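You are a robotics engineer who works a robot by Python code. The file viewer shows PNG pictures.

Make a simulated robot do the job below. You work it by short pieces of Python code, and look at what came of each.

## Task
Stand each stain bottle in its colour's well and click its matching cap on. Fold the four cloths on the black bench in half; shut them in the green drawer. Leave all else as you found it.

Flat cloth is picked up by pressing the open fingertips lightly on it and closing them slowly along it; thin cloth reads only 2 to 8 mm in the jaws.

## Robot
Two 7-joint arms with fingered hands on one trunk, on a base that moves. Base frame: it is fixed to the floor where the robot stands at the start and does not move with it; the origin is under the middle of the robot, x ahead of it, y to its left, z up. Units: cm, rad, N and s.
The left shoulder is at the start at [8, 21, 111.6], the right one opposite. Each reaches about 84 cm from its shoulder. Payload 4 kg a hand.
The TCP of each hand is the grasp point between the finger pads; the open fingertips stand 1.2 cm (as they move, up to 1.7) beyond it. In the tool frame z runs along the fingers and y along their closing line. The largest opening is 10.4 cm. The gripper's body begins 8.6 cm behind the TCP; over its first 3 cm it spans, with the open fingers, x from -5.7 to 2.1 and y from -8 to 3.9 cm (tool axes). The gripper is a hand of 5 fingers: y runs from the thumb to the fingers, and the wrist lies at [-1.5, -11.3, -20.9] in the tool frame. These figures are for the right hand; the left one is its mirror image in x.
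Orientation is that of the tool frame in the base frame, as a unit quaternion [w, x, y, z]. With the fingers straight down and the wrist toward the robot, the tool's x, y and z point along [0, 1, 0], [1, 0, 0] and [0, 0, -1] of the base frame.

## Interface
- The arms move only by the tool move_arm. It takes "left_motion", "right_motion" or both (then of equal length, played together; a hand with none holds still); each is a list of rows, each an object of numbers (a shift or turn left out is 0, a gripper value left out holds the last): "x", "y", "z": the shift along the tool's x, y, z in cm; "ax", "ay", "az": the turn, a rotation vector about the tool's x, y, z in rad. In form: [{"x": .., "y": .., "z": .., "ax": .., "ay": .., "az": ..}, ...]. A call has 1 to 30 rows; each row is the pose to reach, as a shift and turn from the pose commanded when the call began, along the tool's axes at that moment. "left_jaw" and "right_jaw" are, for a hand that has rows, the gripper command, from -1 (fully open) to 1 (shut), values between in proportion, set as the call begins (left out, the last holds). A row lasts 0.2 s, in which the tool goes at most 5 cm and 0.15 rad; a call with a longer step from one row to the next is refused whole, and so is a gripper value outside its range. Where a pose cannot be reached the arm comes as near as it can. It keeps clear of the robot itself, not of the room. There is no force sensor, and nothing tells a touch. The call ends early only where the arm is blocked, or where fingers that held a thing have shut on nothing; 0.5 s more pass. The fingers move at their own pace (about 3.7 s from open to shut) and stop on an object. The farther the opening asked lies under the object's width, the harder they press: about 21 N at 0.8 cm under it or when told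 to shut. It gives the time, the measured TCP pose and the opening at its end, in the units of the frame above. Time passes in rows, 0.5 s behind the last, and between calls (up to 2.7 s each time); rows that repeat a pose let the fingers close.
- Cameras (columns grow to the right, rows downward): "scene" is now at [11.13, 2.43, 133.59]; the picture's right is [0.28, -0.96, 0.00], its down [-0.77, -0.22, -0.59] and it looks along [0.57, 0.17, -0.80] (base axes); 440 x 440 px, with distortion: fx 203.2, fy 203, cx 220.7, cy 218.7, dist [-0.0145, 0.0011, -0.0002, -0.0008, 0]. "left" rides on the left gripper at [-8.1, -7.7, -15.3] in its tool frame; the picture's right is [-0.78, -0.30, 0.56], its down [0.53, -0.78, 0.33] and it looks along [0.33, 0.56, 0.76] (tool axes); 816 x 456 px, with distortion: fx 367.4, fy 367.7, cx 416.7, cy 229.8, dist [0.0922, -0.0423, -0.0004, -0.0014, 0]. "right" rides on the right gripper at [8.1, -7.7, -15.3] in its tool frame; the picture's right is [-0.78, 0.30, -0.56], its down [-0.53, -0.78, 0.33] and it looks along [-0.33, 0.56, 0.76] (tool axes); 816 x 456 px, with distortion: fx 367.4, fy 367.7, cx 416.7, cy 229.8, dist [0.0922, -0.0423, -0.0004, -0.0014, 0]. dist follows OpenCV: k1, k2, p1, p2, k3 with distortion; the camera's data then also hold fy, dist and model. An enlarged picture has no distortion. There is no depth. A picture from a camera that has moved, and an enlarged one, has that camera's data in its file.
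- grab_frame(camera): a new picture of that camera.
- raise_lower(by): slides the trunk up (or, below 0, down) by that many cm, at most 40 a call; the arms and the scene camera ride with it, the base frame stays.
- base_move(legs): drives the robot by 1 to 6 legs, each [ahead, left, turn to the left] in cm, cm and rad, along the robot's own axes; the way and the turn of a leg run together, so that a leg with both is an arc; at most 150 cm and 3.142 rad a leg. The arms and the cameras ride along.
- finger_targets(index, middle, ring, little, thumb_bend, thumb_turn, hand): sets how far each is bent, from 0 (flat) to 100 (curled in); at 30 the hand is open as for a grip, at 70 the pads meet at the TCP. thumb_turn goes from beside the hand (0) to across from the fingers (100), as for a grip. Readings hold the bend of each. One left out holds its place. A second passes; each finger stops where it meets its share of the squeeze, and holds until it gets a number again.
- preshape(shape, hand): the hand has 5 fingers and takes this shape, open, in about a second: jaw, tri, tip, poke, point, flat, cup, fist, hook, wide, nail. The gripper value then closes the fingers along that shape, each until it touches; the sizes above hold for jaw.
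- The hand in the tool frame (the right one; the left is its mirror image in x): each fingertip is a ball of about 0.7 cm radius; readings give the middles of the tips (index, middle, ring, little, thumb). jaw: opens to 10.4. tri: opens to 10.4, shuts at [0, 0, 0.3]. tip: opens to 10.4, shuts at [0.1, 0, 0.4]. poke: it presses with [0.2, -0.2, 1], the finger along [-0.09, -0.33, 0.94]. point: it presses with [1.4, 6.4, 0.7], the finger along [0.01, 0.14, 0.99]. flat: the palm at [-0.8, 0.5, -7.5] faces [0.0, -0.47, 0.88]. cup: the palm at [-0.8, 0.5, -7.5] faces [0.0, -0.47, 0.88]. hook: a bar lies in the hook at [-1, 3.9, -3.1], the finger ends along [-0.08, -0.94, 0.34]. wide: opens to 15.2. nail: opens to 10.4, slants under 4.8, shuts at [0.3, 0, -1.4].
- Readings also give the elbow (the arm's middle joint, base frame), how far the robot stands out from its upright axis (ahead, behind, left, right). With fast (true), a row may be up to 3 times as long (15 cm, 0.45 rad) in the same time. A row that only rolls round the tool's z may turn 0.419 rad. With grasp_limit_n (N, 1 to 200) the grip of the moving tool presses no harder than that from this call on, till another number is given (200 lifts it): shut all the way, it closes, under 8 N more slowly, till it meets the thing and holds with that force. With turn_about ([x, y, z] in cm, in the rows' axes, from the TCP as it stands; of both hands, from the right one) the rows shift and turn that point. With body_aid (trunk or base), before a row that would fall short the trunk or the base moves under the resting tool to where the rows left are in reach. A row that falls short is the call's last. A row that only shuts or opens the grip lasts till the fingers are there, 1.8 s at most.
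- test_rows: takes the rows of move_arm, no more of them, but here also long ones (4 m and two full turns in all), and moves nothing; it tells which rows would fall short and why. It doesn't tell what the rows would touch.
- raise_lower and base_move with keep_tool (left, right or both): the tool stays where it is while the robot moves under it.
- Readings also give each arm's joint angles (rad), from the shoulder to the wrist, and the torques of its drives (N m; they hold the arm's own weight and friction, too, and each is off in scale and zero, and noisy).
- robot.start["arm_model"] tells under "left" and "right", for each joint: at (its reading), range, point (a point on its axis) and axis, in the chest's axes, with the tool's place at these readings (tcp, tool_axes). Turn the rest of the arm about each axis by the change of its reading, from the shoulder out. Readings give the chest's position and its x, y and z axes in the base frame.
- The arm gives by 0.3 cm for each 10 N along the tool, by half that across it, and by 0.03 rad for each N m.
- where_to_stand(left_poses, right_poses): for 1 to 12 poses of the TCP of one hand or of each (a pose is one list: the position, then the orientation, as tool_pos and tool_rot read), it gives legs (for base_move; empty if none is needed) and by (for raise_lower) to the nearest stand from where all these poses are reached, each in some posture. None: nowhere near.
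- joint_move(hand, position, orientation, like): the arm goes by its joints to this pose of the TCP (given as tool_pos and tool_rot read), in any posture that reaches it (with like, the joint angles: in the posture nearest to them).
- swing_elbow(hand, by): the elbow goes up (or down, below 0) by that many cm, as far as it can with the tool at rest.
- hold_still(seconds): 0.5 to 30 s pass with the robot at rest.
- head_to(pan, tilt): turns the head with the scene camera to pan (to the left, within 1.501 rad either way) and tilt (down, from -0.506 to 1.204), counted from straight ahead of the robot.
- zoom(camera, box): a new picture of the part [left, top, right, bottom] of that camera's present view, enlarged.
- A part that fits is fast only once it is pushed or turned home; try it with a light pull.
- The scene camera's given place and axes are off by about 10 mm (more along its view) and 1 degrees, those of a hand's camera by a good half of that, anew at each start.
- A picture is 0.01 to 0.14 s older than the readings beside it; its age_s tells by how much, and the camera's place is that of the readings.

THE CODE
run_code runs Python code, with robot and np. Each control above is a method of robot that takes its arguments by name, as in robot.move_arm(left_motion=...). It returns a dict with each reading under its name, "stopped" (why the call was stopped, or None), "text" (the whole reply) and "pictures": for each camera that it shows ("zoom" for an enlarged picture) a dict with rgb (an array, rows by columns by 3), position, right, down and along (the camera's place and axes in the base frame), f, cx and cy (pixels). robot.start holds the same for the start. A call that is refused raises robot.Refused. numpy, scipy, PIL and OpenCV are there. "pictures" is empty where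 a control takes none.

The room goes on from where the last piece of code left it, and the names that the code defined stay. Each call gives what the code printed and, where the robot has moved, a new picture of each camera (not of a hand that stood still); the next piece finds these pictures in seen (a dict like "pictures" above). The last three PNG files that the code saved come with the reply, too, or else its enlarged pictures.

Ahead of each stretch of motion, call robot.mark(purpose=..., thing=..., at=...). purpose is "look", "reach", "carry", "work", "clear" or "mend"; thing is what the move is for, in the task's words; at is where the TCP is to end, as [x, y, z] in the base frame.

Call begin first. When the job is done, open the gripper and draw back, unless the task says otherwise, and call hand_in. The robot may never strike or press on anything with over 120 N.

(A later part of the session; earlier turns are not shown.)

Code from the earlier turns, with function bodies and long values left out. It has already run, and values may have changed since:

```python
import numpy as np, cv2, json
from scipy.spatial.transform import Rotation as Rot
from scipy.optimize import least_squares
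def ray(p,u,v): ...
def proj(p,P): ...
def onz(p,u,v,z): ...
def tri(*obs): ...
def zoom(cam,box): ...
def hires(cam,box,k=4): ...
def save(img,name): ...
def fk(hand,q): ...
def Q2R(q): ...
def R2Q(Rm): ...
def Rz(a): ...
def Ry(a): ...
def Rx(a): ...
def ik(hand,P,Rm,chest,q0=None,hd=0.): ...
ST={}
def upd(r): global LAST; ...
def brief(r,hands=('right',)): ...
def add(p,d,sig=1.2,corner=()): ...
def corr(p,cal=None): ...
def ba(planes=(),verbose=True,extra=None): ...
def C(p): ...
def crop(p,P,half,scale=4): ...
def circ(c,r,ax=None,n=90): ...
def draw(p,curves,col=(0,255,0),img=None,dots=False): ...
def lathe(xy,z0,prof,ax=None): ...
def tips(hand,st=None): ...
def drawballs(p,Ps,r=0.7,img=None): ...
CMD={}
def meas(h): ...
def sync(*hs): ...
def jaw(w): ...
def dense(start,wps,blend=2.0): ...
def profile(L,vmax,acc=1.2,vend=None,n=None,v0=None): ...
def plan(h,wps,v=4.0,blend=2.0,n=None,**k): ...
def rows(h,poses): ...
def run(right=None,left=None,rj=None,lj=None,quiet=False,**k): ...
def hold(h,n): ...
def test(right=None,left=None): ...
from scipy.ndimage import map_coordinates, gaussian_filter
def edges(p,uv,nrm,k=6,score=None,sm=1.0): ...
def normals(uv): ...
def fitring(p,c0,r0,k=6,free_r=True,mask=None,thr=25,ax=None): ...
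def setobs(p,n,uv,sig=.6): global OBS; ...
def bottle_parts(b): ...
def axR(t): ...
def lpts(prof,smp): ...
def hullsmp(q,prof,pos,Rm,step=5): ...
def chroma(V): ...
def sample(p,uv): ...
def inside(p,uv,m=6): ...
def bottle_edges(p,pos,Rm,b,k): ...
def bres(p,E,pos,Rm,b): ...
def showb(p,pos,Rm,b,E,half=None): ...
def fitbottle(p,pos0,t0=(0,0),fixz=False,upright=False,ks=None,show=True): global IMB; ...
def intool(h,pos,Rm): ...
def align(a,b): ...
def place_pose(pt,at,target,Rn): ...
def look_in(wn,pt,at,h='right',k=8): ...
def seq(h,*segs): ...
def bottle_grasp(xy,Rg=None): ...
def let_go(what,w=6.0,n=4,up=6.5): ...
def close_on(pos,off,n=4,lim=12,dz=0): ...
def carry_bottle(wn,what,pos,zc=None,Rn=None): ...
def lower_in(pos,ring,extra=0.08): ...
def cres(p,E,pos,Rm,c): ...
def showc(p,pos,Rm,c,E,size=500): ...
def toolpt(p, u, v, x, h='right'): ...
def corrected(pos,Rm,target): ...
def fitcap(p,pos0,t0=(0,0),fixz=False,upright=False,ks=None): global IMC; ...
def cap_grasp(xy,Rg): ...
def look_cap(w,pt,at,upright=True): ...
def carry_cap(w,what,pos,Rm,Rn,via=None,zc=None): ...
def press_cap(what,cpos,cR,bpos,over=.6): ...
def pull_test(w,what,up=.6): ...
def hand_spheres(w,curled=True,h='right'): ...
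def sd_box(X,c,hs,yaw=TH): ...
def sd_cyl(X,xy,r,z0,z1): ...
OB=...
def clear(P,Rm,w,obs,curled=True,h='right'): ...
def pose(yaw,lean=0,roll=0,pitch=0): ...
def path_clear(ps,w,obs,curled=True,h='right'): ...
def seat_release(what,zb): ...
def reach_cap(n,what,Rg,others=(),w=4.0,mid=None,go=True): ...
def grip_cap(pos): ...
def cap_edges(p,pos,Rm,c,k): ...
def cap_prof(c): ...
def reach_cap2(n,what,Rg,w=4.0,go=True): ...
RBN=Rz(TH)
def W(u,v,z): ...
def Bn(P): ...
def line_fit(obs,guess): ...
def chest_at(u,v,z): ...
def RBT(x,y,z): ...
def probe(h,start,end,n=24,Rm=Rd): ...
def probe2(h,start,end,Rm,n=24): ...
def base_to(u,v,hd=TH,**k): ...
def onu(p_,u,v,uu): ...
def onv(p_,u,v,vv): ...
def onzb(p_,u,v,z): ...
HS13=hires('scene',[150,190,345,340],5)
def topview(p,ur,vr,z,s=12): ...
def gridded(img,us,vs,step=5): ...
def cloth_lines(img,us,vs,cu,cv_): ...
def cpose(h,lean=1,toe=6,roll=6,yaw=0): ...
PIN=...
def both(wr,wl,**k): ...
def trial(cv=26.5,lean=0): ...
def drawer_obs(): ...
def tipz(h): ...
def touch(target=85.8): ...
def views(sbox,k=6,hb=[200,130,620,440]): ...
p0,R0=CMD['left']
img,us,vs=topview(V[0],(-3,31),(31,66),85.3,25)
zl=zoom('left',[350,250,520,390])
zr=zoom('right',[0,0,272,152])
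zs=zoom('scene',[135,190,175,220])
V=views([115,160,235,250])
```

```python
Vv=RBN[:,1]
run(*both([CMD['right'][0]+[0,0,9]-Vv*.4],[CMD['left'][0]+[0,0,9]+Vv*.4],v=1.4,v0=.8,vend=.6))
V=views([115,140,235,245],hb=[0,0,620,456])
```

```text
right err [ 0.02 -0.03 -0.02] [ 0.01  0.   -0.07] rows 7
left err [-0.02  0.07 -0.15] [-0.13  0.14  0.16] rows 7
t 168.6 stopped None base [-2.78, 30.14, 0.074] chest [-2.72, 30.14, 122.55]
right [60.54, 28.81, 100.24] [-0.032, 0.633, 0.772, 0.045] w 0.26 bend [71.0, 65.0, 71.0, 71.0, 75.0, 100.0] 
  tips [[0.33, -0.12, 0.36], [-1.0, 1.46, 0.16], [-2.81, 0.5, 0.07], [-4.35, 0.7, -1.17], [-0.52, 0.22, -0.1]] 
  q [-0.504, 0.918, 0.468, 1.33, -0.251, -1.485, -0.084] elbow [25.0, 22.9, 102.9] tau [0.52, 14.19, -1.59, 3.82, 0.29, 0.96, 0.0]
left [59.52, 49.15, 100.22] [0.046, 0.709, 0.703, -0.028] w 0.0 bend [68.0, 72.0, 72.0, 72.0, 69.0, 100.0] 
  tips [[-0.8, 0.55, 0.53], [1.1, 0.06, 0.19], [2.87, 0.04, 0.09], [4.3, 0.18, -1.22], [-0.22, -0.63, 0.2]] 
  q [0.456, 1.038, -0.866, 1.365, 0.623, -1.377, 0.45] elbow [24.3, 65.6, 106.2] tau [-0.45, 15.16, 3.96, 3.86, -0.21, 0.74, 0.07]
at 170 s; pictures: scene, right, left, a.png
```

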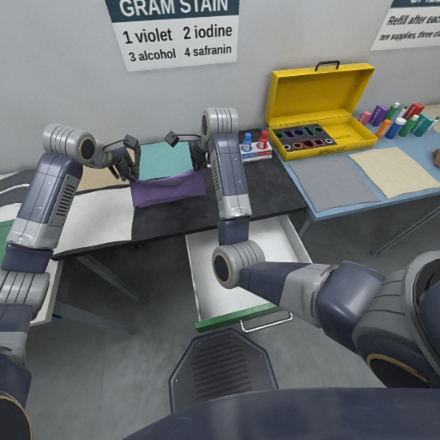

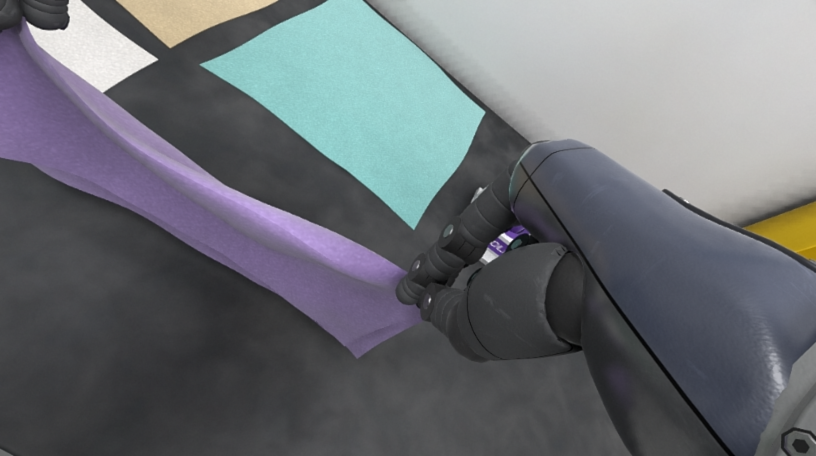

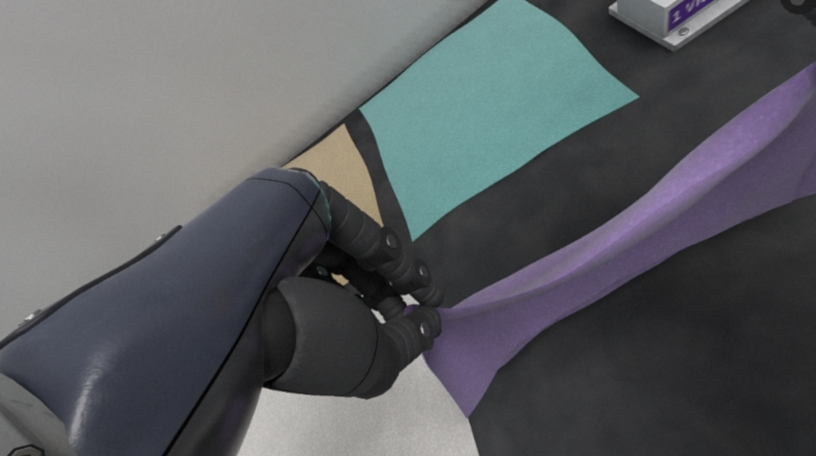

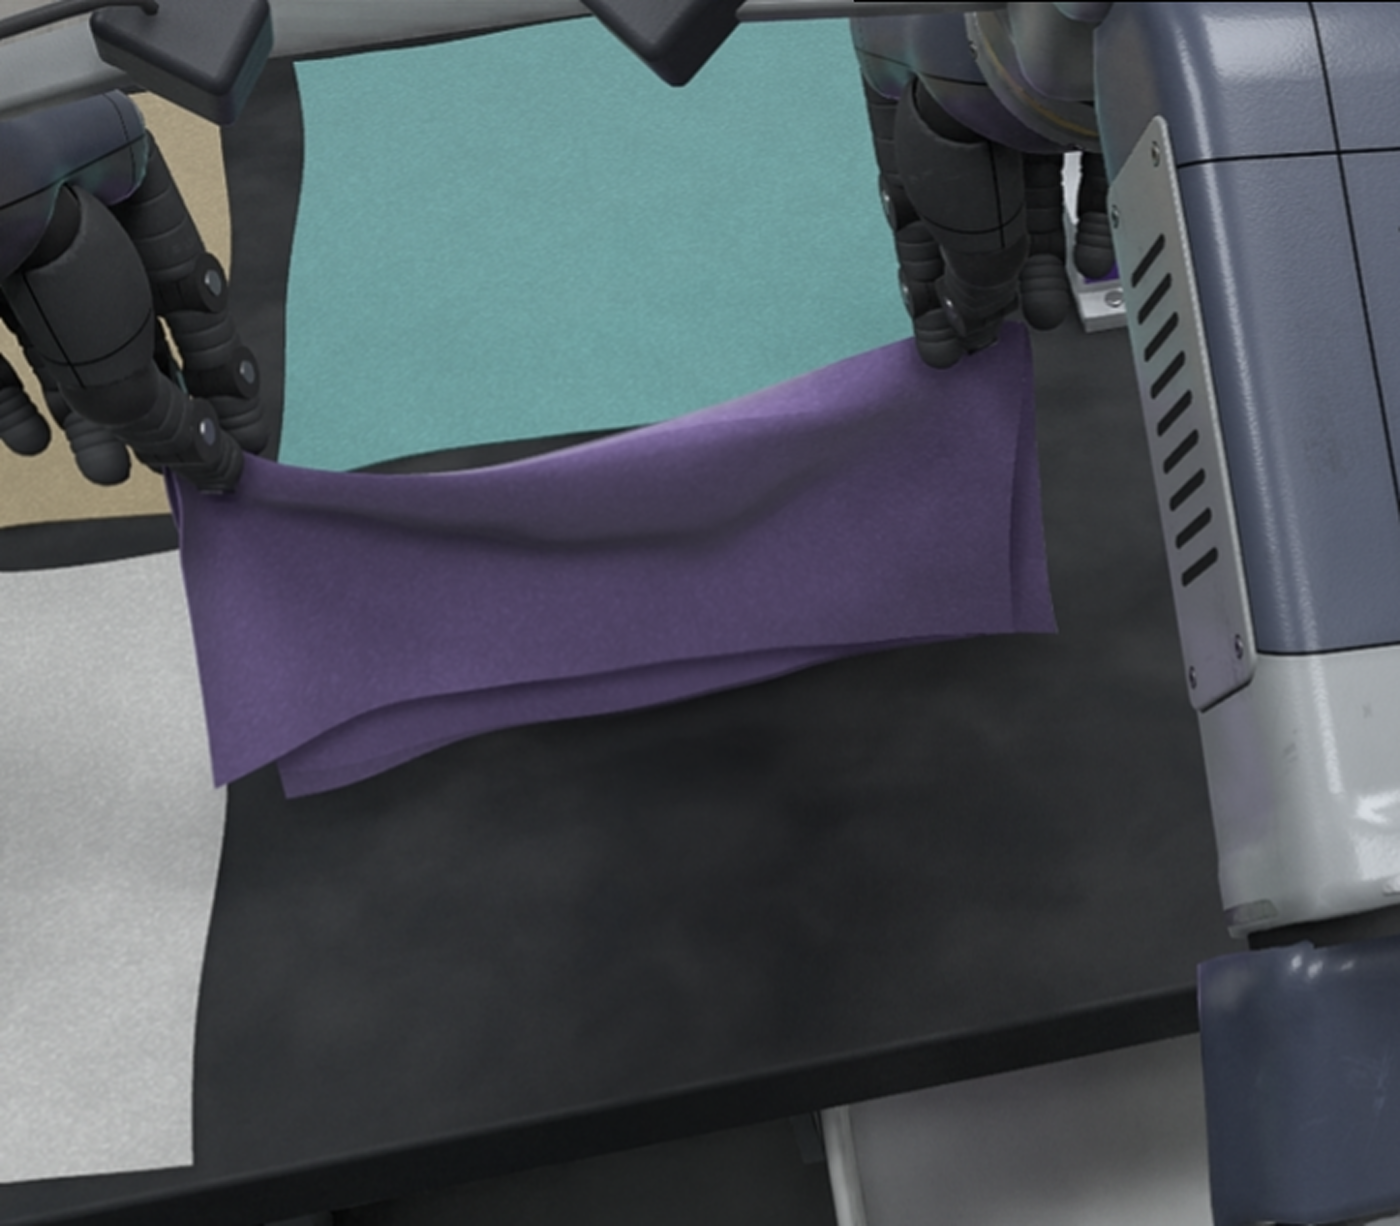

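```python
sc=min(2.5,1400/V[0]['rgb'].shape[1])
def raw(cam):
    p=dict(robot.grab_frame(camera=cam)['pictures'][cam]);p['cam']=cam;return p
rl,rr=raw('left'),raw('right')
print('left corner',[f(x) for f,x in zip((Bn,np.array),tri((C(V[0]),217/sc,787/sc),(C(rl),469,417)))])
print('right corner',[f(x) for f,x in zip((Bn,np.array),tri((C(V[0]),1057/sc,632/sc),(C(rr),358,358)))])
def mid(): return Bn((CMD['right'][0]+CMD['left'][0])/2)
def rigid(wps,**k):
    """both hands as one; waypoints (u,v,z[,extra lean in degrees]) of the point between them"""
    m=(CMD['right'][0]+CMD['left'][0])/2;o=[]
    for h in('right','left'):
        w=[]
        for q in wps:
            A=Rot.from_rotvec(-Vv*np.radians(q[3] if len(q)>3 else 0)).as_matrix();w.append((W(*q[:3])+CMD[h][0]-m,A@CMD[h][1]))
        o.append(w)
    return both(*o,**k)
def check2(a,b,w=.3,obs=None):
    obs=obs or drawer_obs();ca,cb=path_clear(a,w,obs,False),path_clear(b,w,obs,False,'left');print(ca,cb)
    t=robot.test_rows(right_motion=rows('right',a),left_motion=rows('left',b))['text'].split('\n')[0];print(t,len(a))
    return min([9,*ca.values(),*cb.values()]),t=='every row is in reach'
m=mid();print(m)
a,b=rigid([(-6,38,100),(-19,26.2,98),(-19,26.2,85.5)],v=3,blend=7,acc=.6,v0=.5,vend=.5);c,ok=check2(a,b)
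assert ok and c>1
robot.mark(purpose='carry',thing='folded purple cloth into the green drawer',at=W(-6,16.2,73).tolist())
run(a,b)
```

```text
left corner [array([ 9.77, 61.58, 90.54]), array([0.05, 0.05])]
right corner [array([12.31, 36.28, 88.05]), array([0.02, 0.02])]
[ 13.25  48.37 100.32]
{} {}
every row is in reach 22
right err [ 0.02 -0.06 -0.08] [ 0.08  0.09 -0.07] rows 22
left err [-0.05  0.04 -0.12] [-0.13  0.14  0.16] rows 22
t 175.2 stopped None base [-2.78, 30.14, 0.074] chest [-2.95, 29.98, 122.61]
right [29.87, 4.47, 85.36] [-0.033, 0.633, 0.772, 0.045] w 0.26 bend [71.0, 65.0, 71.0, 71.0, 75.0, 100.0] 
  tips [[0.33, -0.12, 0.36], [-1.0, 1.46, 0.16], [-2.81, 0.5, 0.07], [-4.35, 0.7, -1.17], [-0.52, 0.22, -0.1]] 
  q [0.223, -0.368, 0.45, 2.197, 0.67, -1.396, -0.658] elbow [-5.8, 12.4, 95.3] tau [0.35, 0.7, 0.68, 4.94, 0.7, 0.63, 0.01]
left [28.83, 24.81, 85.44] [0.046, 0.709, 0.703, -0.028] w 0.0 bend [68.0, 72.0, 72.0, 72.0, 69.0, 100.0] 
  tips [[-0.8, 0.55, 0.53], [1.1, 0.06, 0.19], [2.87, 0.04, 0.09], [4.3, 0.18, -1.22], [-0.22, -0.63, 0.2]] 
  q [0.18, 0.511, -1.642, 1.906, -0.143, -1.669, 1.449] elbow [17.1, 57.2, 96.5] tau [0.2, 5.56, 2.26, 5.1, -0.83, 0.31, -0.01]
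at 175 s; pictures: scene, right, left
```

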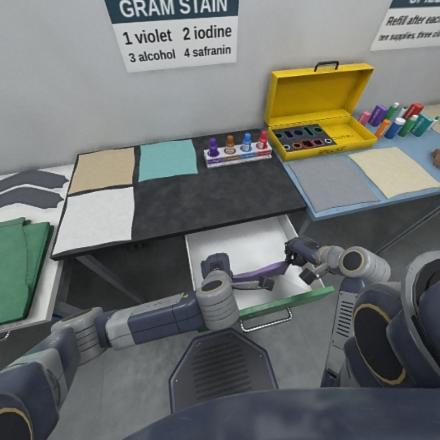

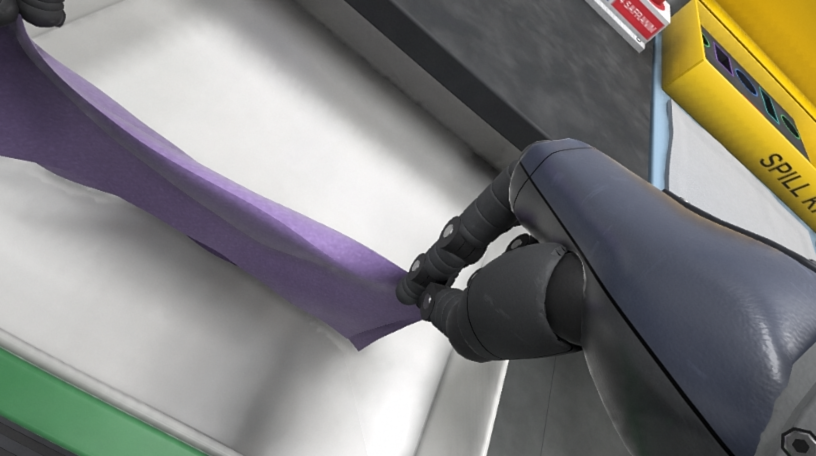

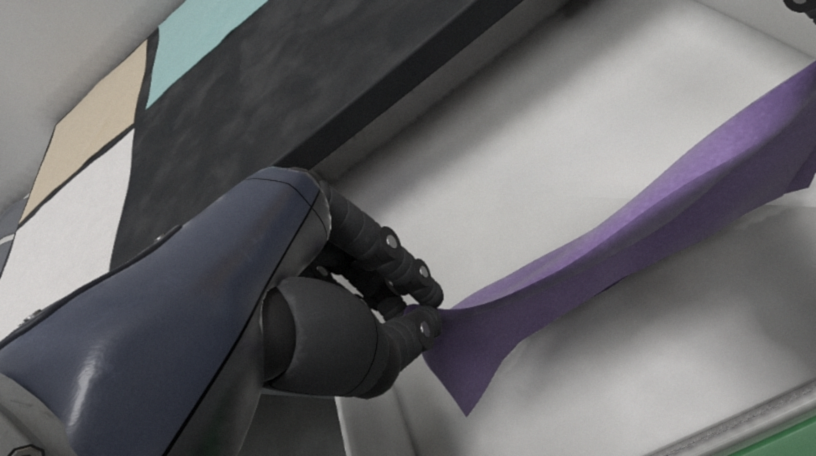

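```python
HRd=hires('right',[0,0,620,456],2);HLd=hires('left',[250,0,816,456],2)
def enh(p):
    g=cv2.cvtColor(p['rgb'],cv2.COLOR_RGB2GRAY).astype(float);g=gaussian_filter(g,1.2);h_=np.clip((g-gaussian_filter(g,8))*8+g*.6+40,0,255).astype(np.uint8);return np.dstack([h_]*3)
def ln(a,b): return np.array([W(*(np.array(a)+(np.array(b)-np.array(a))*t)) for t in np.linspace(0,1,14)])
cs=[ln((-27.3,6.1,71.3),(8,6.1,71.3)),ln((-27.3,45.9,71.3),(8,45.9,71.3)),ln((-27.3,6.1,79.6),(8,6.1,79.6)),ln((-27.3,45.9,79.6),(8,45.9,79.6)),ln((-27.3,6.1,79.6),(-27.3,45.9,79.6))]
save(draw(HRd,cs,img=enh(HRd),col=(255,0,0),dots=True),'a.png');save(draw(HLd,cs,img=enh(HLd),col=(255,0,0),dots=True),'b.png')
```

```text
at 175 s; pictures: a.png, b.png
```

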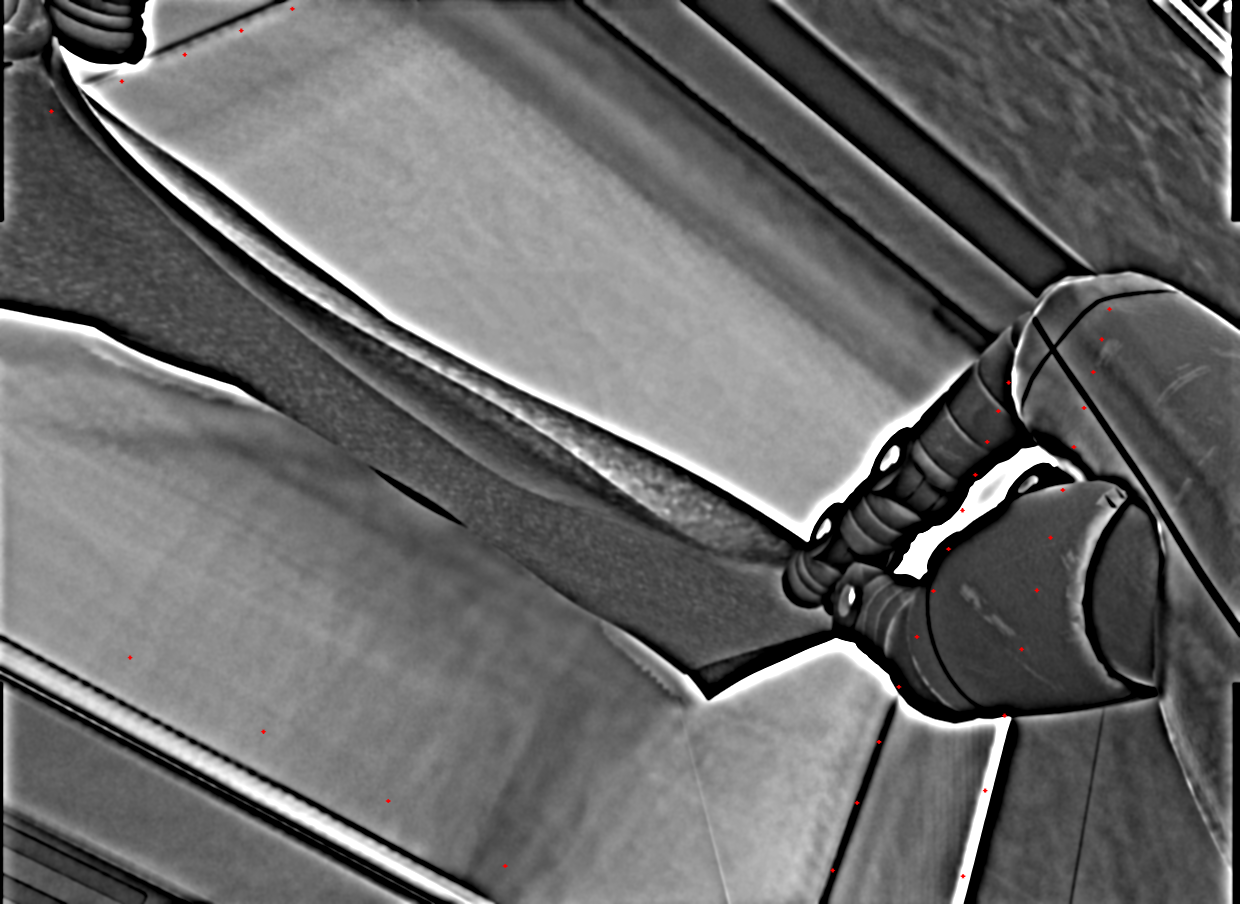

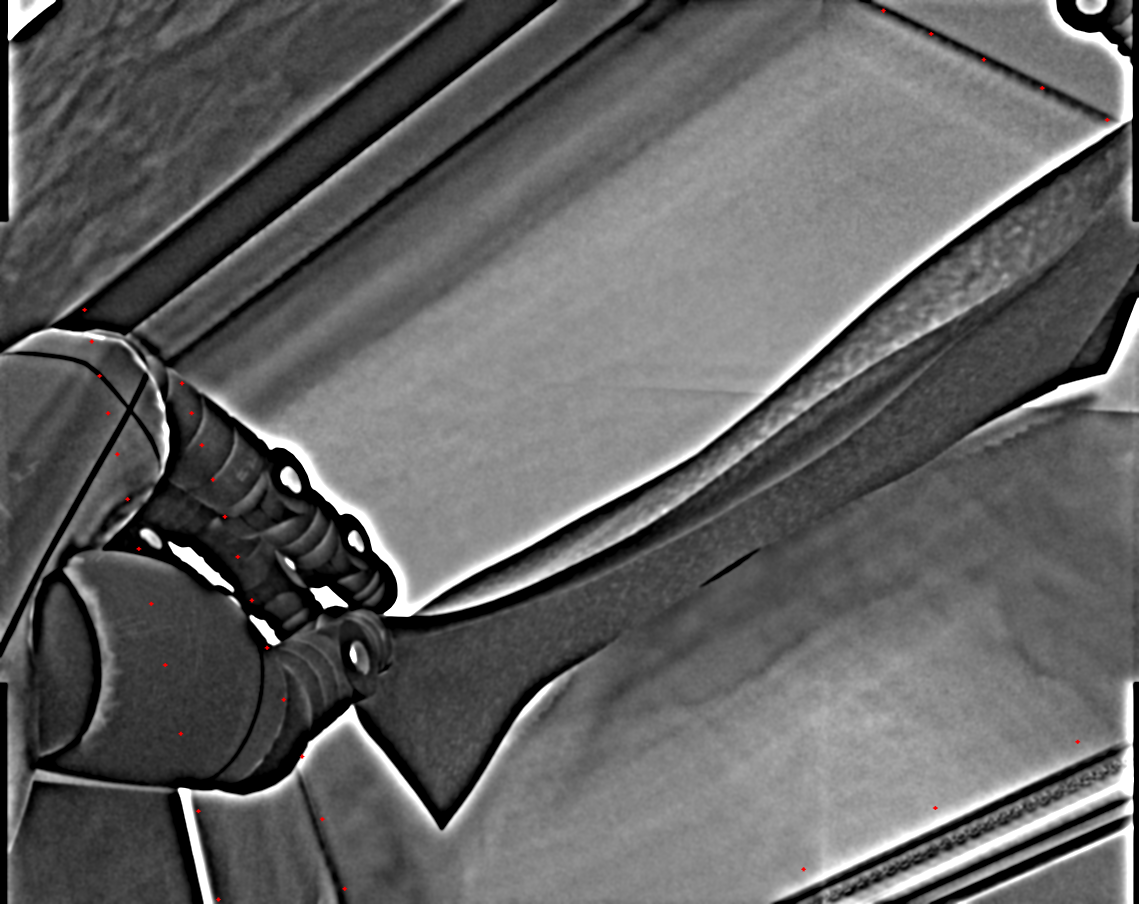

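```python
def line_fit_u(obs,guess):
    def f(x):
        o=[]
        for p_,u,v in obs:
            a,d=ray(C(p_),u,v);a=Bn(a);d=d@RBN;n=np.cross(d,[1,0,0]);n/=np.linalg.norm(n);o.append(n@(np.array([0,x[0],x[1]])-a))
        return o
    s=least_squares(f,guess);return s.x,s.fun
print('right floor edge',line_fit_u([(HRd,891,712),(HRd,824,898),(HLd,880,8),(HLd,1100,115),(HS13,630,133),(HS13,807,495)],[6,71]))
print('left floor edge',line_fit_u([(HRd,160,54),(HRd,280,3),(HLd,303,780),(HLd,341,898),(HS13,199,300),(HS13,258,630)],[46,71]))
print('back floor edge',line_fit([(HRd,582,3),(HRd,935,295),(HLd,640,5),(HLd,175,362)],[10,71]),[onzb(p_,u,v,71.3) for p_,u,v in[(HRd,582,3),(HRd,935,295),(HLd,640,5),(HLd,175,362)]])
print('front wall top inner',[onzb(p_,u,v,79.6) for p_,u,v in[(HRd,10,641),(HRd,480,896),(HLd,780,900),(HLd,1120,747)]])
print('panel inner top',[onzb(p_,u,v,81.6) for p_,u,v in[(HRd,5,684),(HRd,405,900),(HLd,945,900),(HLd,1125,820)]])
```

```text
right floor edge (array([ 5.89, 71.08]), array([ 0.01,  0.01,  0.  , -0.01, -0.03,  0.01]))
left floor edge (array([46.05, 71.58]), array([-0.  ,  0.03, -0.01, -0.03,  0.16, -0.14]))
back floor edge (array([ 6.9 , 74.01]), array([-0.09,  0.15, -0.19,  0.13])) [array([10.62, 39.62, 71.3 ]), array([10.18, 12.98, 71.3 ]), array([10.56, 11.69, 71.3 ]), array([10.02, 45.89, 71.3 ])]
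front wall top inner [array([-28.04,  29.34,  79.6 ]), array([-28.03,  18.46,  79.6 ]), array([-27.63,  31.4 ,  79.6 ]), array([-27.68,  23.95,  79.6 ])]
panel inner top [array([-28.64,  28.05,  81.6 ]), array([-28.68,  19.95,  81.6 ]), array([-28.6 ,  28.71,  81.6 ]), array([-28.58,  25.36,  81.6 ])]
at 175 s; pictures: none, as the robot has not moved
```

```python
ZF=71.3
a,b=rigid([(-22.5,26.2,85.4),(-17.5,26.2,82.6),(-6.3,26.2,73.1)],v=1.4,blend=2,acc=.4,v0=.5,vend=.5);c,ok=check2(a,b)
assert ok and c>.4
run(a,b)
V=views([170,215,320,325],hb=[0,60,620,456])
```

```text
{'bench': 2.2, 'floor': 0.6} {'bench': 2.0, 'floor': 0.7}
every row is in reach 18
right err [ 0.1  -0.   -0.02] [ 0.08  0.09 -0.07] rows 18
left err [-0.07  0.03 -0.09] [-0.05  0.22  0.16] rows 18
t 179.3 stopped None base [-2.78, 30.14, 0.074] chest [-2.87, 29.98, 122.59]
right [42.62, 5.39, 73.02] [-0.033, 0.633, 0.772, 0.045] w 0.26 bend [71.0, 65.0, 71.0, 71.0, 75.0, 100.0] 
  tips [[0.33, -0.12, 0.36], [-1.0, 1.46, 0.16], [-2.81, 0.5, 0.07], [-4.35, 0.7, -1.17], [-0.52, 0.22, -0.1]] 
  q [0.134, -0.035, 0.318, 1.562, 0.51, -1.033, -0.688] elbow [3.5, 10.5, 92.7] tau [0.38, 4.66, 0.5, 5.52, 0.61, 0.61, -0.01]
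left [41.48, 25.66, 73.07] [0.045, 0.709, 0.703, -0.028] w 0.0 bend [68.0, 72.0, 72.0, 72.0, 69.0, 100.0] 
  tips [[-0.8, 0.55, 0.53], [1.07, 0.19, 0.21], [2.87, 0.04, 0.09], [4.3, 0.18, -1.22], [-0.22, -0.63, 0.2]] 
  q [0.161, 0.609, -1.571, 1.321, -0.038, -1.087, 1.45] elbow [19.6, 57.5, 98.0] tau [0.07, 8.68, 2.83, 4.8, -0.73, 0.15, 0.06]
at 179 s; pictures: scene, right, left, a.png
```

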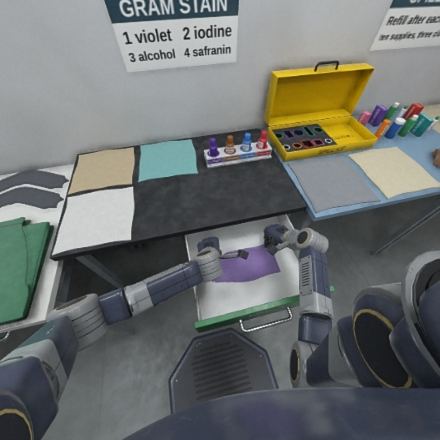

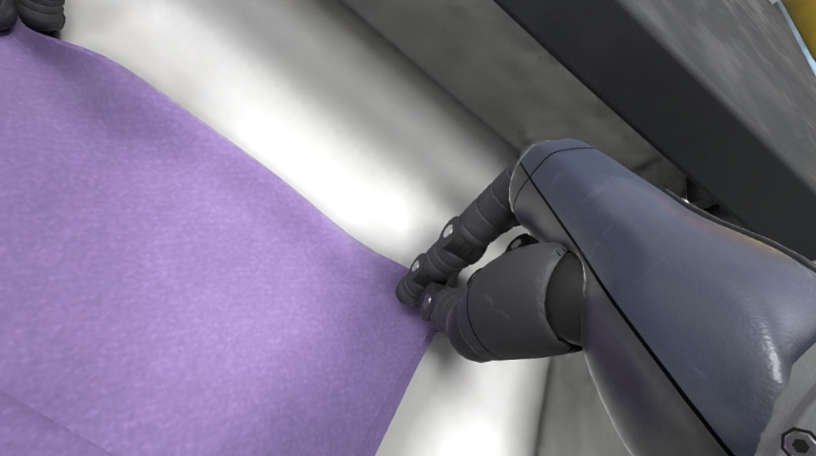

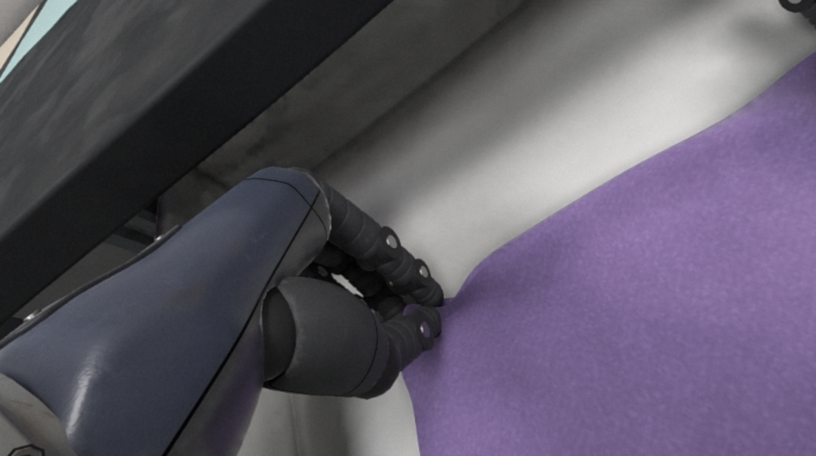

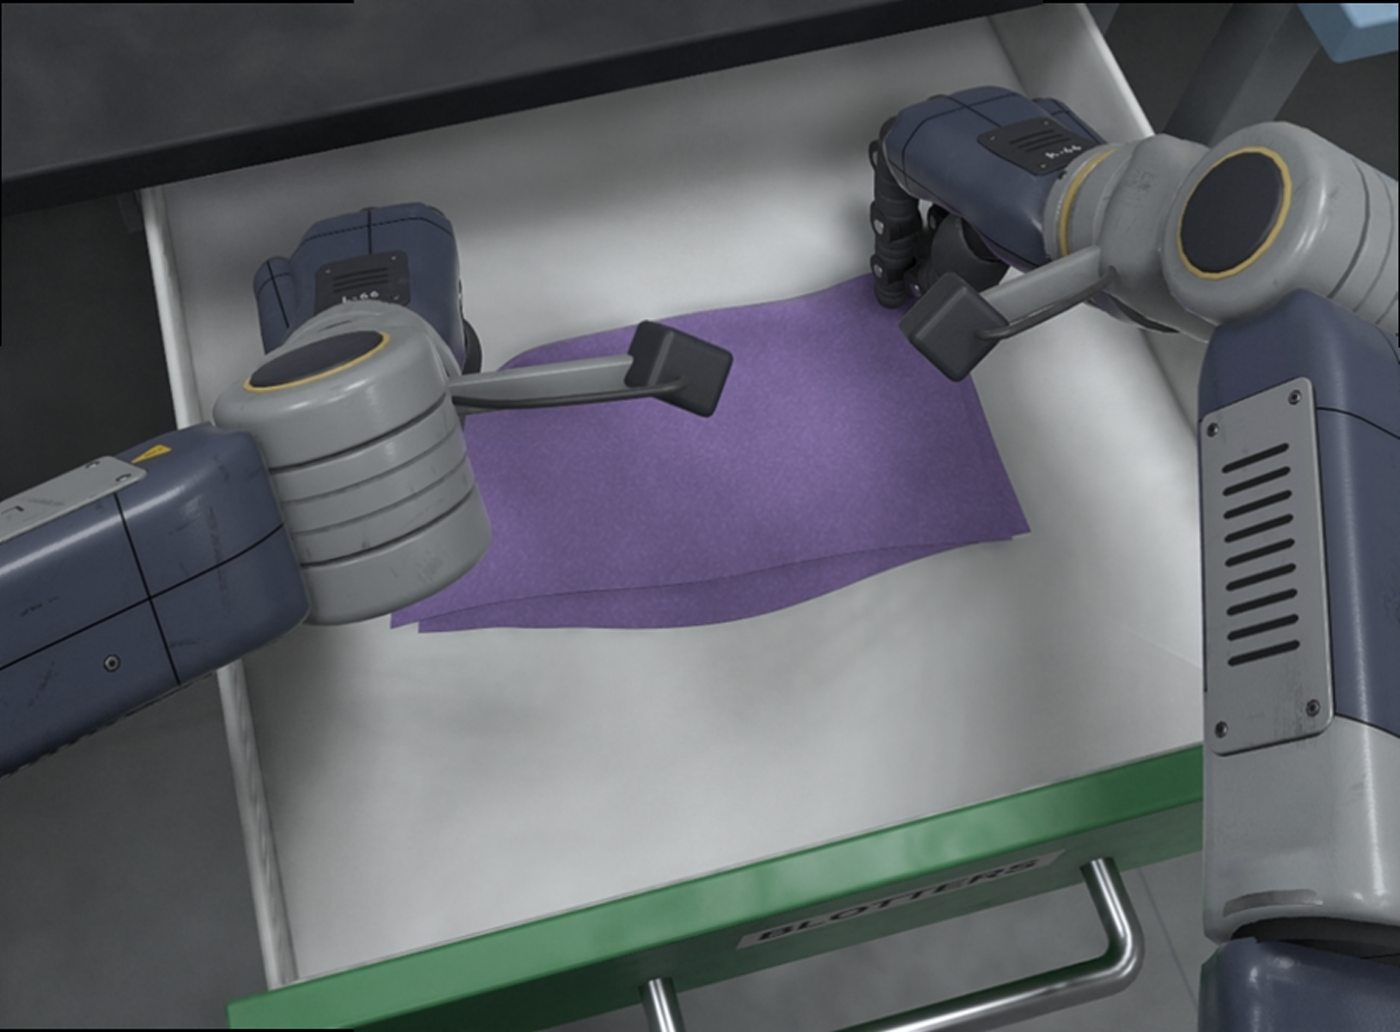

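```python
def release_lift(what,uend=None,w=3.0,ztop=92):
    m=mid();robot.mark(purpose='clear',thing=what,at=(CMD['right'][0]+[0,0,ztop-m[2]]).tolist())
    u1=min(m[0],-7.6) if uend is None else uend
    a,b=rigid([(m[0],m[1],m[2]+2.2),(u1,m[1],m[2]+5),(u1,m[1]+1.5,ztop-6),(u1,m[1]+6,ztop)],v=3,blend=3,acc=.5,v0=.3,vend=2)
    a=hold('right',5)+a;b=hold('left',5)+b
    c,ok=check2(a,b,w);assert ok and c>.2
    run(a,b,rj=jaw(w),lj=jaw(w))
release_lift('folded purple cloth')
def drawer_view(z=71.7,box=[170,205,335,335]):
    s=hires('scene',box,5);img,us,vs=topview(s,(-30,12),(3,49),z,20);save(gridded(img,us,vs),'a.png');return s
s=drawer_view()
```

```text
{'bench': 2.0, 'floor': 0.6} {'bench': 1.6, 'floor': 0.7}
every row is in reach 15
right err [ 0.06  0.03 -0.1 ] [0.07 0.09 0.01] rows 15
left err [-0.    0.04 -0.18] [-0.13  0.14  0.16] rows 15
t 183.8 stopped None base [-2.78, 30.14, 0.074] chest [-2.85, 29.99, 122.57]
right [40.88, 11.32, 91.84] [-0.033, 0.633, 0.773, 0.045] w 3.0 bend [59.0, 59.0, 58.0, 59.0, 58.0, 100.0] 
  tips [[0.67, 2.14, 0.44], [-1.11, 2.24, 0.39], [-2.78, 2.32, 0.11], [-4.17, 2.39, -1.21], [-0.04, -2.29, 0.26]] 
  q [0.044, 0.101, 0.225, 2.121, 0.304, -1.609, -0.255] elbow [7.5, 10.2, 92.5] tau [0.58, 5.59, 0.6, 4.07, 0.51, 0.93, -0.02]
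left [39.84, 31.57, 91.88] [0.046, 0.709, 0.703, -0.028] w 2.9 bend [58.0, 58.0, 59.0, 58.0, 59.0, 100.0] 
  tips [[-0.57, 2.19, 0.48], [1.0, 2.19, 0.35], [2.67, 2.2, -0.03], [4.39, 2.51, -1.23], [0.0, -2.33, 0.24]] 
  q [0.38, 0.791, -1.447, 1.922, 0.23, -1.58, 1.208] elbow [21.4, 62.6, 101.3] tau [-0.45, 8.95, 3.58, 3.59, -0.75, 0.4, 0.04]
at 184 s; pictures: scene, right, left, a.png
```

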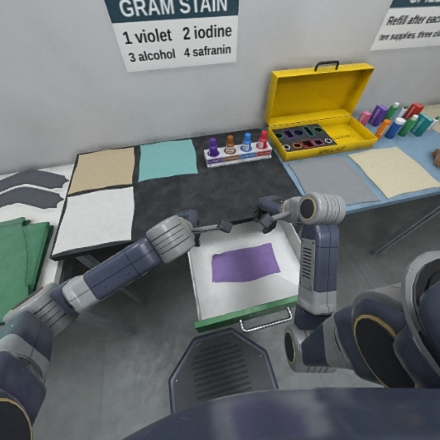

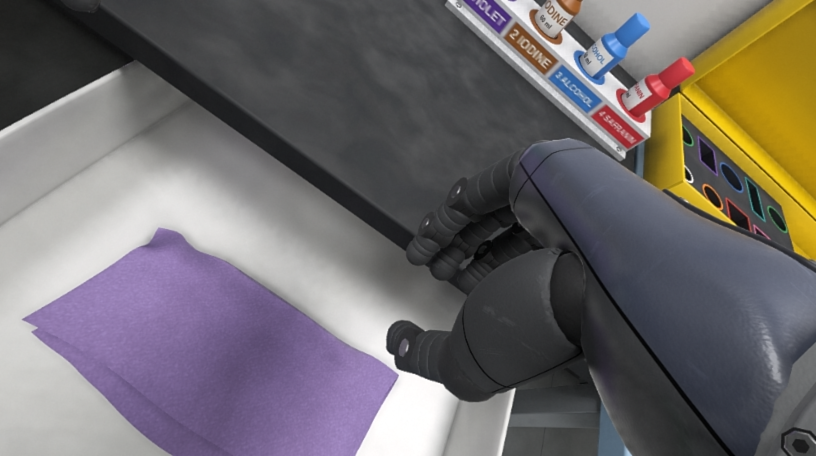

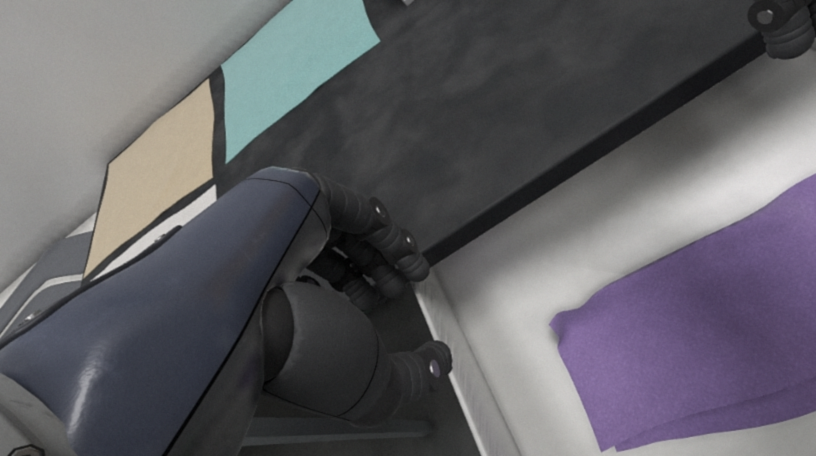

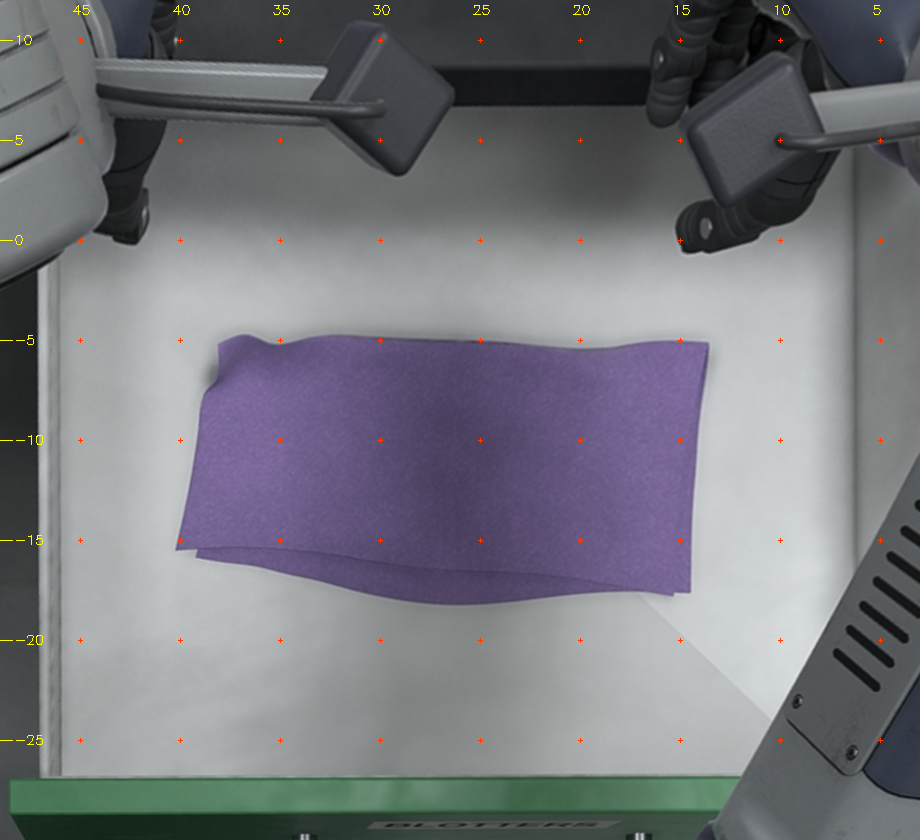

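```python
save(zoom('right',[100,190,260,300]),'b.png')
def hover(n,yaw,w=4.9,obs=None,z=87.3,via=None):
    P_=PIN[n];RR,RL=cpose('right',0,yaw=yaw),cpose('left',0,yaw=yaw)
    vr,vl=via or([],[])
    a,b=both(vr+[(W(*P_['right'],92),RR),(W(*P_['right'],z),RR)],vl+[(W(*P_['left'],92),RL),(W(*P_['left'],z),RL)],v=4,blend=4,v0=1,vend=.5)
    ob=drawer_obs();ob.update({k:OB[k] for k in('wall','rack','b1','b2')})
    c,ok=check2(a,b,w,ob);assert ok and c>.5
    run(a,b,rj=jaw(w),lj=jaw(w));print(Bn(tips('right')),Bn(tips('left')))
robot.mark(purpose='reach',thing='white cloth, its middle line, with both hands',at=W(*PIN['white']['right'],86.25).tolist())
base_to(-48.5,63)
hover('white',.5)
```

```text
base [-48.98  62.71] 0.067 None t 185.8
{'bench': 0.9} {'bench': 0.9}
every row is in reach 13
right err [-0.01 -0.09 -0.02] [-0.09  0.17 -0.15] rows 13
left err [ 0.06 -0.12  0.12] [ 0.06 -0.02  0.06] rows 13
t 189.5 stopped None base [-3.03, 49.04, 0.067] chest [-2.62, 49.37, 122.54]
right [58.75, 56.85, 87.28] [-0.037, 0.64, 0.766, 0.036] w 4.87 bend [51.0, 51.0, 51.0, 51.0, 51.0, 100.0] 
  tips [[0.61, 3.17, 0.39], [-1.14, 3.25, 0.32], [-2.8, 3.18, -0.04], [-4.24, 3.44, -1.18], [0.01, -3.35, 0.3]] 
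  q [-0.393, 0.721, -0.058, 1.1, -0.096, -1.168, 0.382] elbow [22.9, 36.9, 98.7] tau [0.36, 13.46, 0.5, 5.57, -0.2, 0.84, 0.03]
left [57.74, 76.4, 87.42] [0.04, 0.716, 0.697, -0.033] w 4.58 bend [51.0, 51.0, 51.0, 51.0, 52.0, 100.0] 
  tips [[-0.63, 3.09, 0.39], [1.04, 3.09, 0.42], [2.74, 3.18, 0.0], [4.27, 3.33, -1.19], [0.01, -3.2, 0.31]] 
  q [0.792, 0.96, -1.267, 1.278, 0.799, -0.979, 0.328] elbow [17.8, 90.4, 104.8] tau [0.02, 13.68, 4.53, 4.09, -0.1, 0.87, 0.01]
[[16.27 67.3  86.98]
 [16.54 65.57 86.87]
 [16.66 63.89 87.06]
 [17.08 62.37 88.04]
 [ 9.85 65.98 86.96]] [[16.52 84.93 87.13]
 [16.68 86.58 86.93]
 [16.93 88.29 87.17]
 [17.22 89.92 88.2 ]
 [10.32 86.16 87.07]]
at 189 s; pictures: scene, right, left, b.png
```

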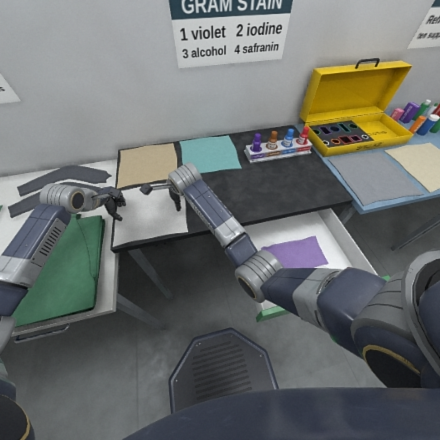

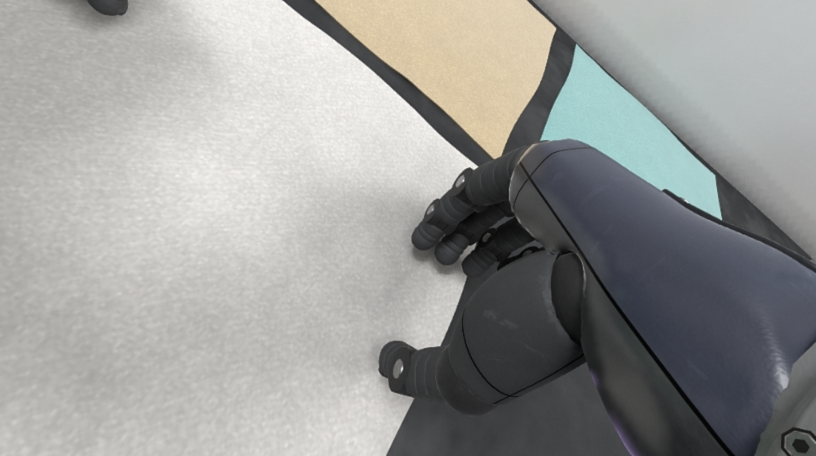

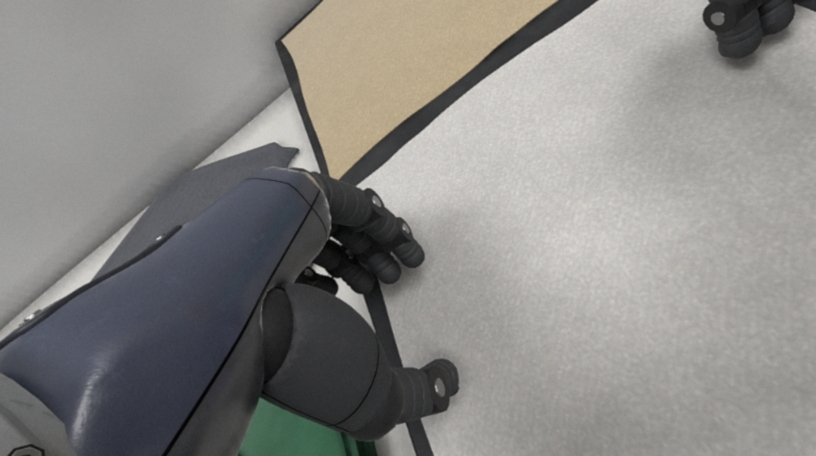

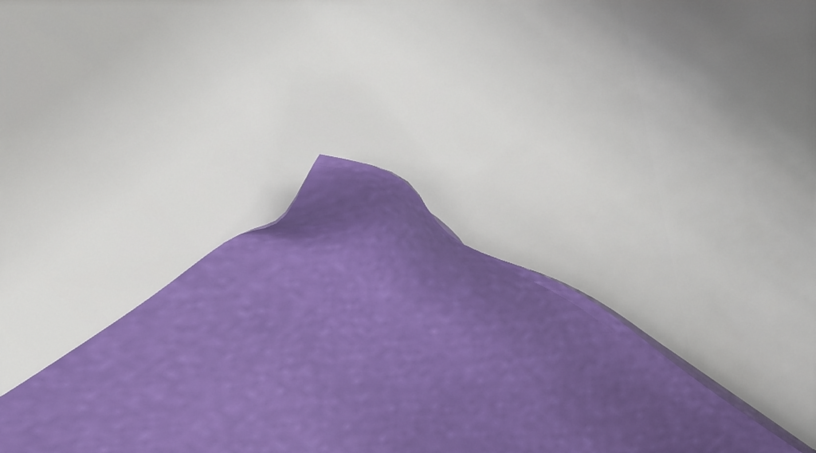

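```python
def pinch(n,zt=86.25,lim=10):
    e0={h:meas(h)[0][2]-CMD[h][0][2] for h in('right','left')}
    a=[CMD[h][0]+[0,0,zt-meas(h)[0][2]] for h in('right','left')]
    run(*both([a[0]],[a[1]],v=.6,v0=.6,vend=.25))
    print('give',{h:round(meas(h)[0][2]-CMD[h][0][2]-e0[h],2) for h in e0},Bn(tips('right'))[:,2],Bn(tips('left'))[:,2])
    robot.mark(purpose='work',thing='pinch up the middle line of the '+n+' cloth',at=CMD['right'][0].tolist())
    run(hold('right',9),hold('left',9),rj=1,lj=1,grasp_limit_n=lim)
    print('give',{h:round(meas(h)[0][2]-CMD[h][0][2]-e0[h],2) for h in e0});print(Bn(tips('right')),Bn(tips('left')))
def sbox(u0,u1,v0,v1,z0=85,z1=90,m=6):
    s=raw('scene');uv=proj(C(s),np.array([W(u,v,z) for u in(u0,u1) for v in(v0,v1) for z in(z0,z1)]))
    return [max(0,uv[:,0].min()-m),max(0,uv[:,1].min()-m),min(440,uv[:,0].max()+m),min(440,uv[:,1].max()+m)]
pinch('white')
V=views(sbox(-1,28,61,91))
img,us,vs=topview(V[0],(-3,31),(59,93),85.3,25);save(gridded(img,us,vs),'a.png')
```

```text
right err [-0.03 -0.13  0.07] [ 0.   -0.07 -0.08] rows 3
left err [ 0.03 -0.1   0.19] [ 0.05 -0.19 -0.01] rows 3
t 190.5 stopped None base [-3.03, 49.04, 0.067] chest [-2.68, 49.36, 122.56]
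right [58.73, 56.81, 86.34] [-0.036, 0.64, 0.767, 0.038] w 4.9 bend [51.0, 51.0, 51.0, 51.0, 51.0, 100.0] 
  tips [[0.61, 3.17, 0.39], [-1.14, 3.25, 0.32], [-2.8, 3.18, -0.04], [-4.24, 3.44, -1.18], [0.01, -3.35, 0.3]] 
  q [-0.393, 0.709, -0.058, 1.082, -0.098, -1.138, 0.386] elbow [22.6, 36.8, 98.5] tau [0.33, 12.92, 0.14, 4.51, -0.19, 0.62, 0.0]
left [57.71, 76.42, 86.32] [0.041, 0.716, 0.696, -0.032] w 4.75 bend [51.0, 51.0, 51.0, 51.0, 52.0, 100.0] 
  tips [[-0.63, 3.09, 0.39], [1.04, 3.09, 0.42], [2.74, 3.18, 0.0], [4.27, 3.33, -1.19], [0.01, -3.2, 0.31]] 
  q [0.798, 0.953, -1.295, 1.258, 0.799, -0.942, 0.33] elbow [17.7, 90.4, 104.7] tau [0.11, 11.97, 3.72, 3.23, -0.16, 0.58, 0.0]
give {'right': np.float64(0.09), 'left': np.float64(0.07)} [86.05 85.94 86.13 87.12 86.  ] [86.04 85.84 86.08 87.11 85.97]
right err [ 0.01 -0.11  0.  ] [-0.09  0.17 -0.15] rows 9
left err [ 0.03 -0.12  0.09] [ 0.06 -0.02  0.06] rows 9
t 195.4 stopped None base [-3.03, 49.04, 0.067] chest [-2.63, 49.38, 122.55]
right [58.77, 56.83, 86.27] [-0.037, 0.64, 0.766, 0.036] w 0.0 bend [70.0, 69.0, 72.0, 72.0, 70.0, 100.0] 
  tips [[0.7, 0.01, 0.38], [-1.15, 0.9, 0.32], [-2.77, -0.12, -0.05], [-4.17, 0.23, -1.31], [-0.35, -0.02, 0.08]] 
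  q [-0.393, 0.71, -0.058, 1.08, -0.098, -1.138, 0.386] elbow [22.7, 36.8, 98.51] tau [0.44, 13.66, 0.34, 5.47, -0.16, 0.9, 0.0]
left [57.71, 76.4, 86.22] [0.04, 0.716, 0.697, -0.033] w 0.0 bend [69.0, 64.0, 71.0, 71.0, 70.0, 100.0] 
  tips [[-0.69, 0.43, 0.62], [1.03, 1.63, 0.26], [2.84, 0.44, -0.01], [4.26, 0.7, -1.11], [0.26, 0.02, 0.2]] 
  q [0.796, 0.953, -1.295, 1.258, 0.801, -0.942, 0.33] elbow [17.7, 90.4, 104.7] tau [0.01, 13.19, 4.33, 4.0, -0.09, 0.81, 0.01]
give {'right': np.float64(0.02), 'left': np.float64(-0.03)}
[[13.14 67.02 85.96]
 [14.22 65.28 85.84]
 [13.39 63.53 86.03]
 [13.9  62.05 87.15]
 [13.22 65.95 86.15]] [[13.84 85.09 85.68]
 [15.2  86.72 85.87]
 [14.18 88.65 85.94]
 [14.58 90.15 86.89]
 [13.52 86.12 85.99]]
at 195 s; pictures: scene, right, left, b.png, a.png
```

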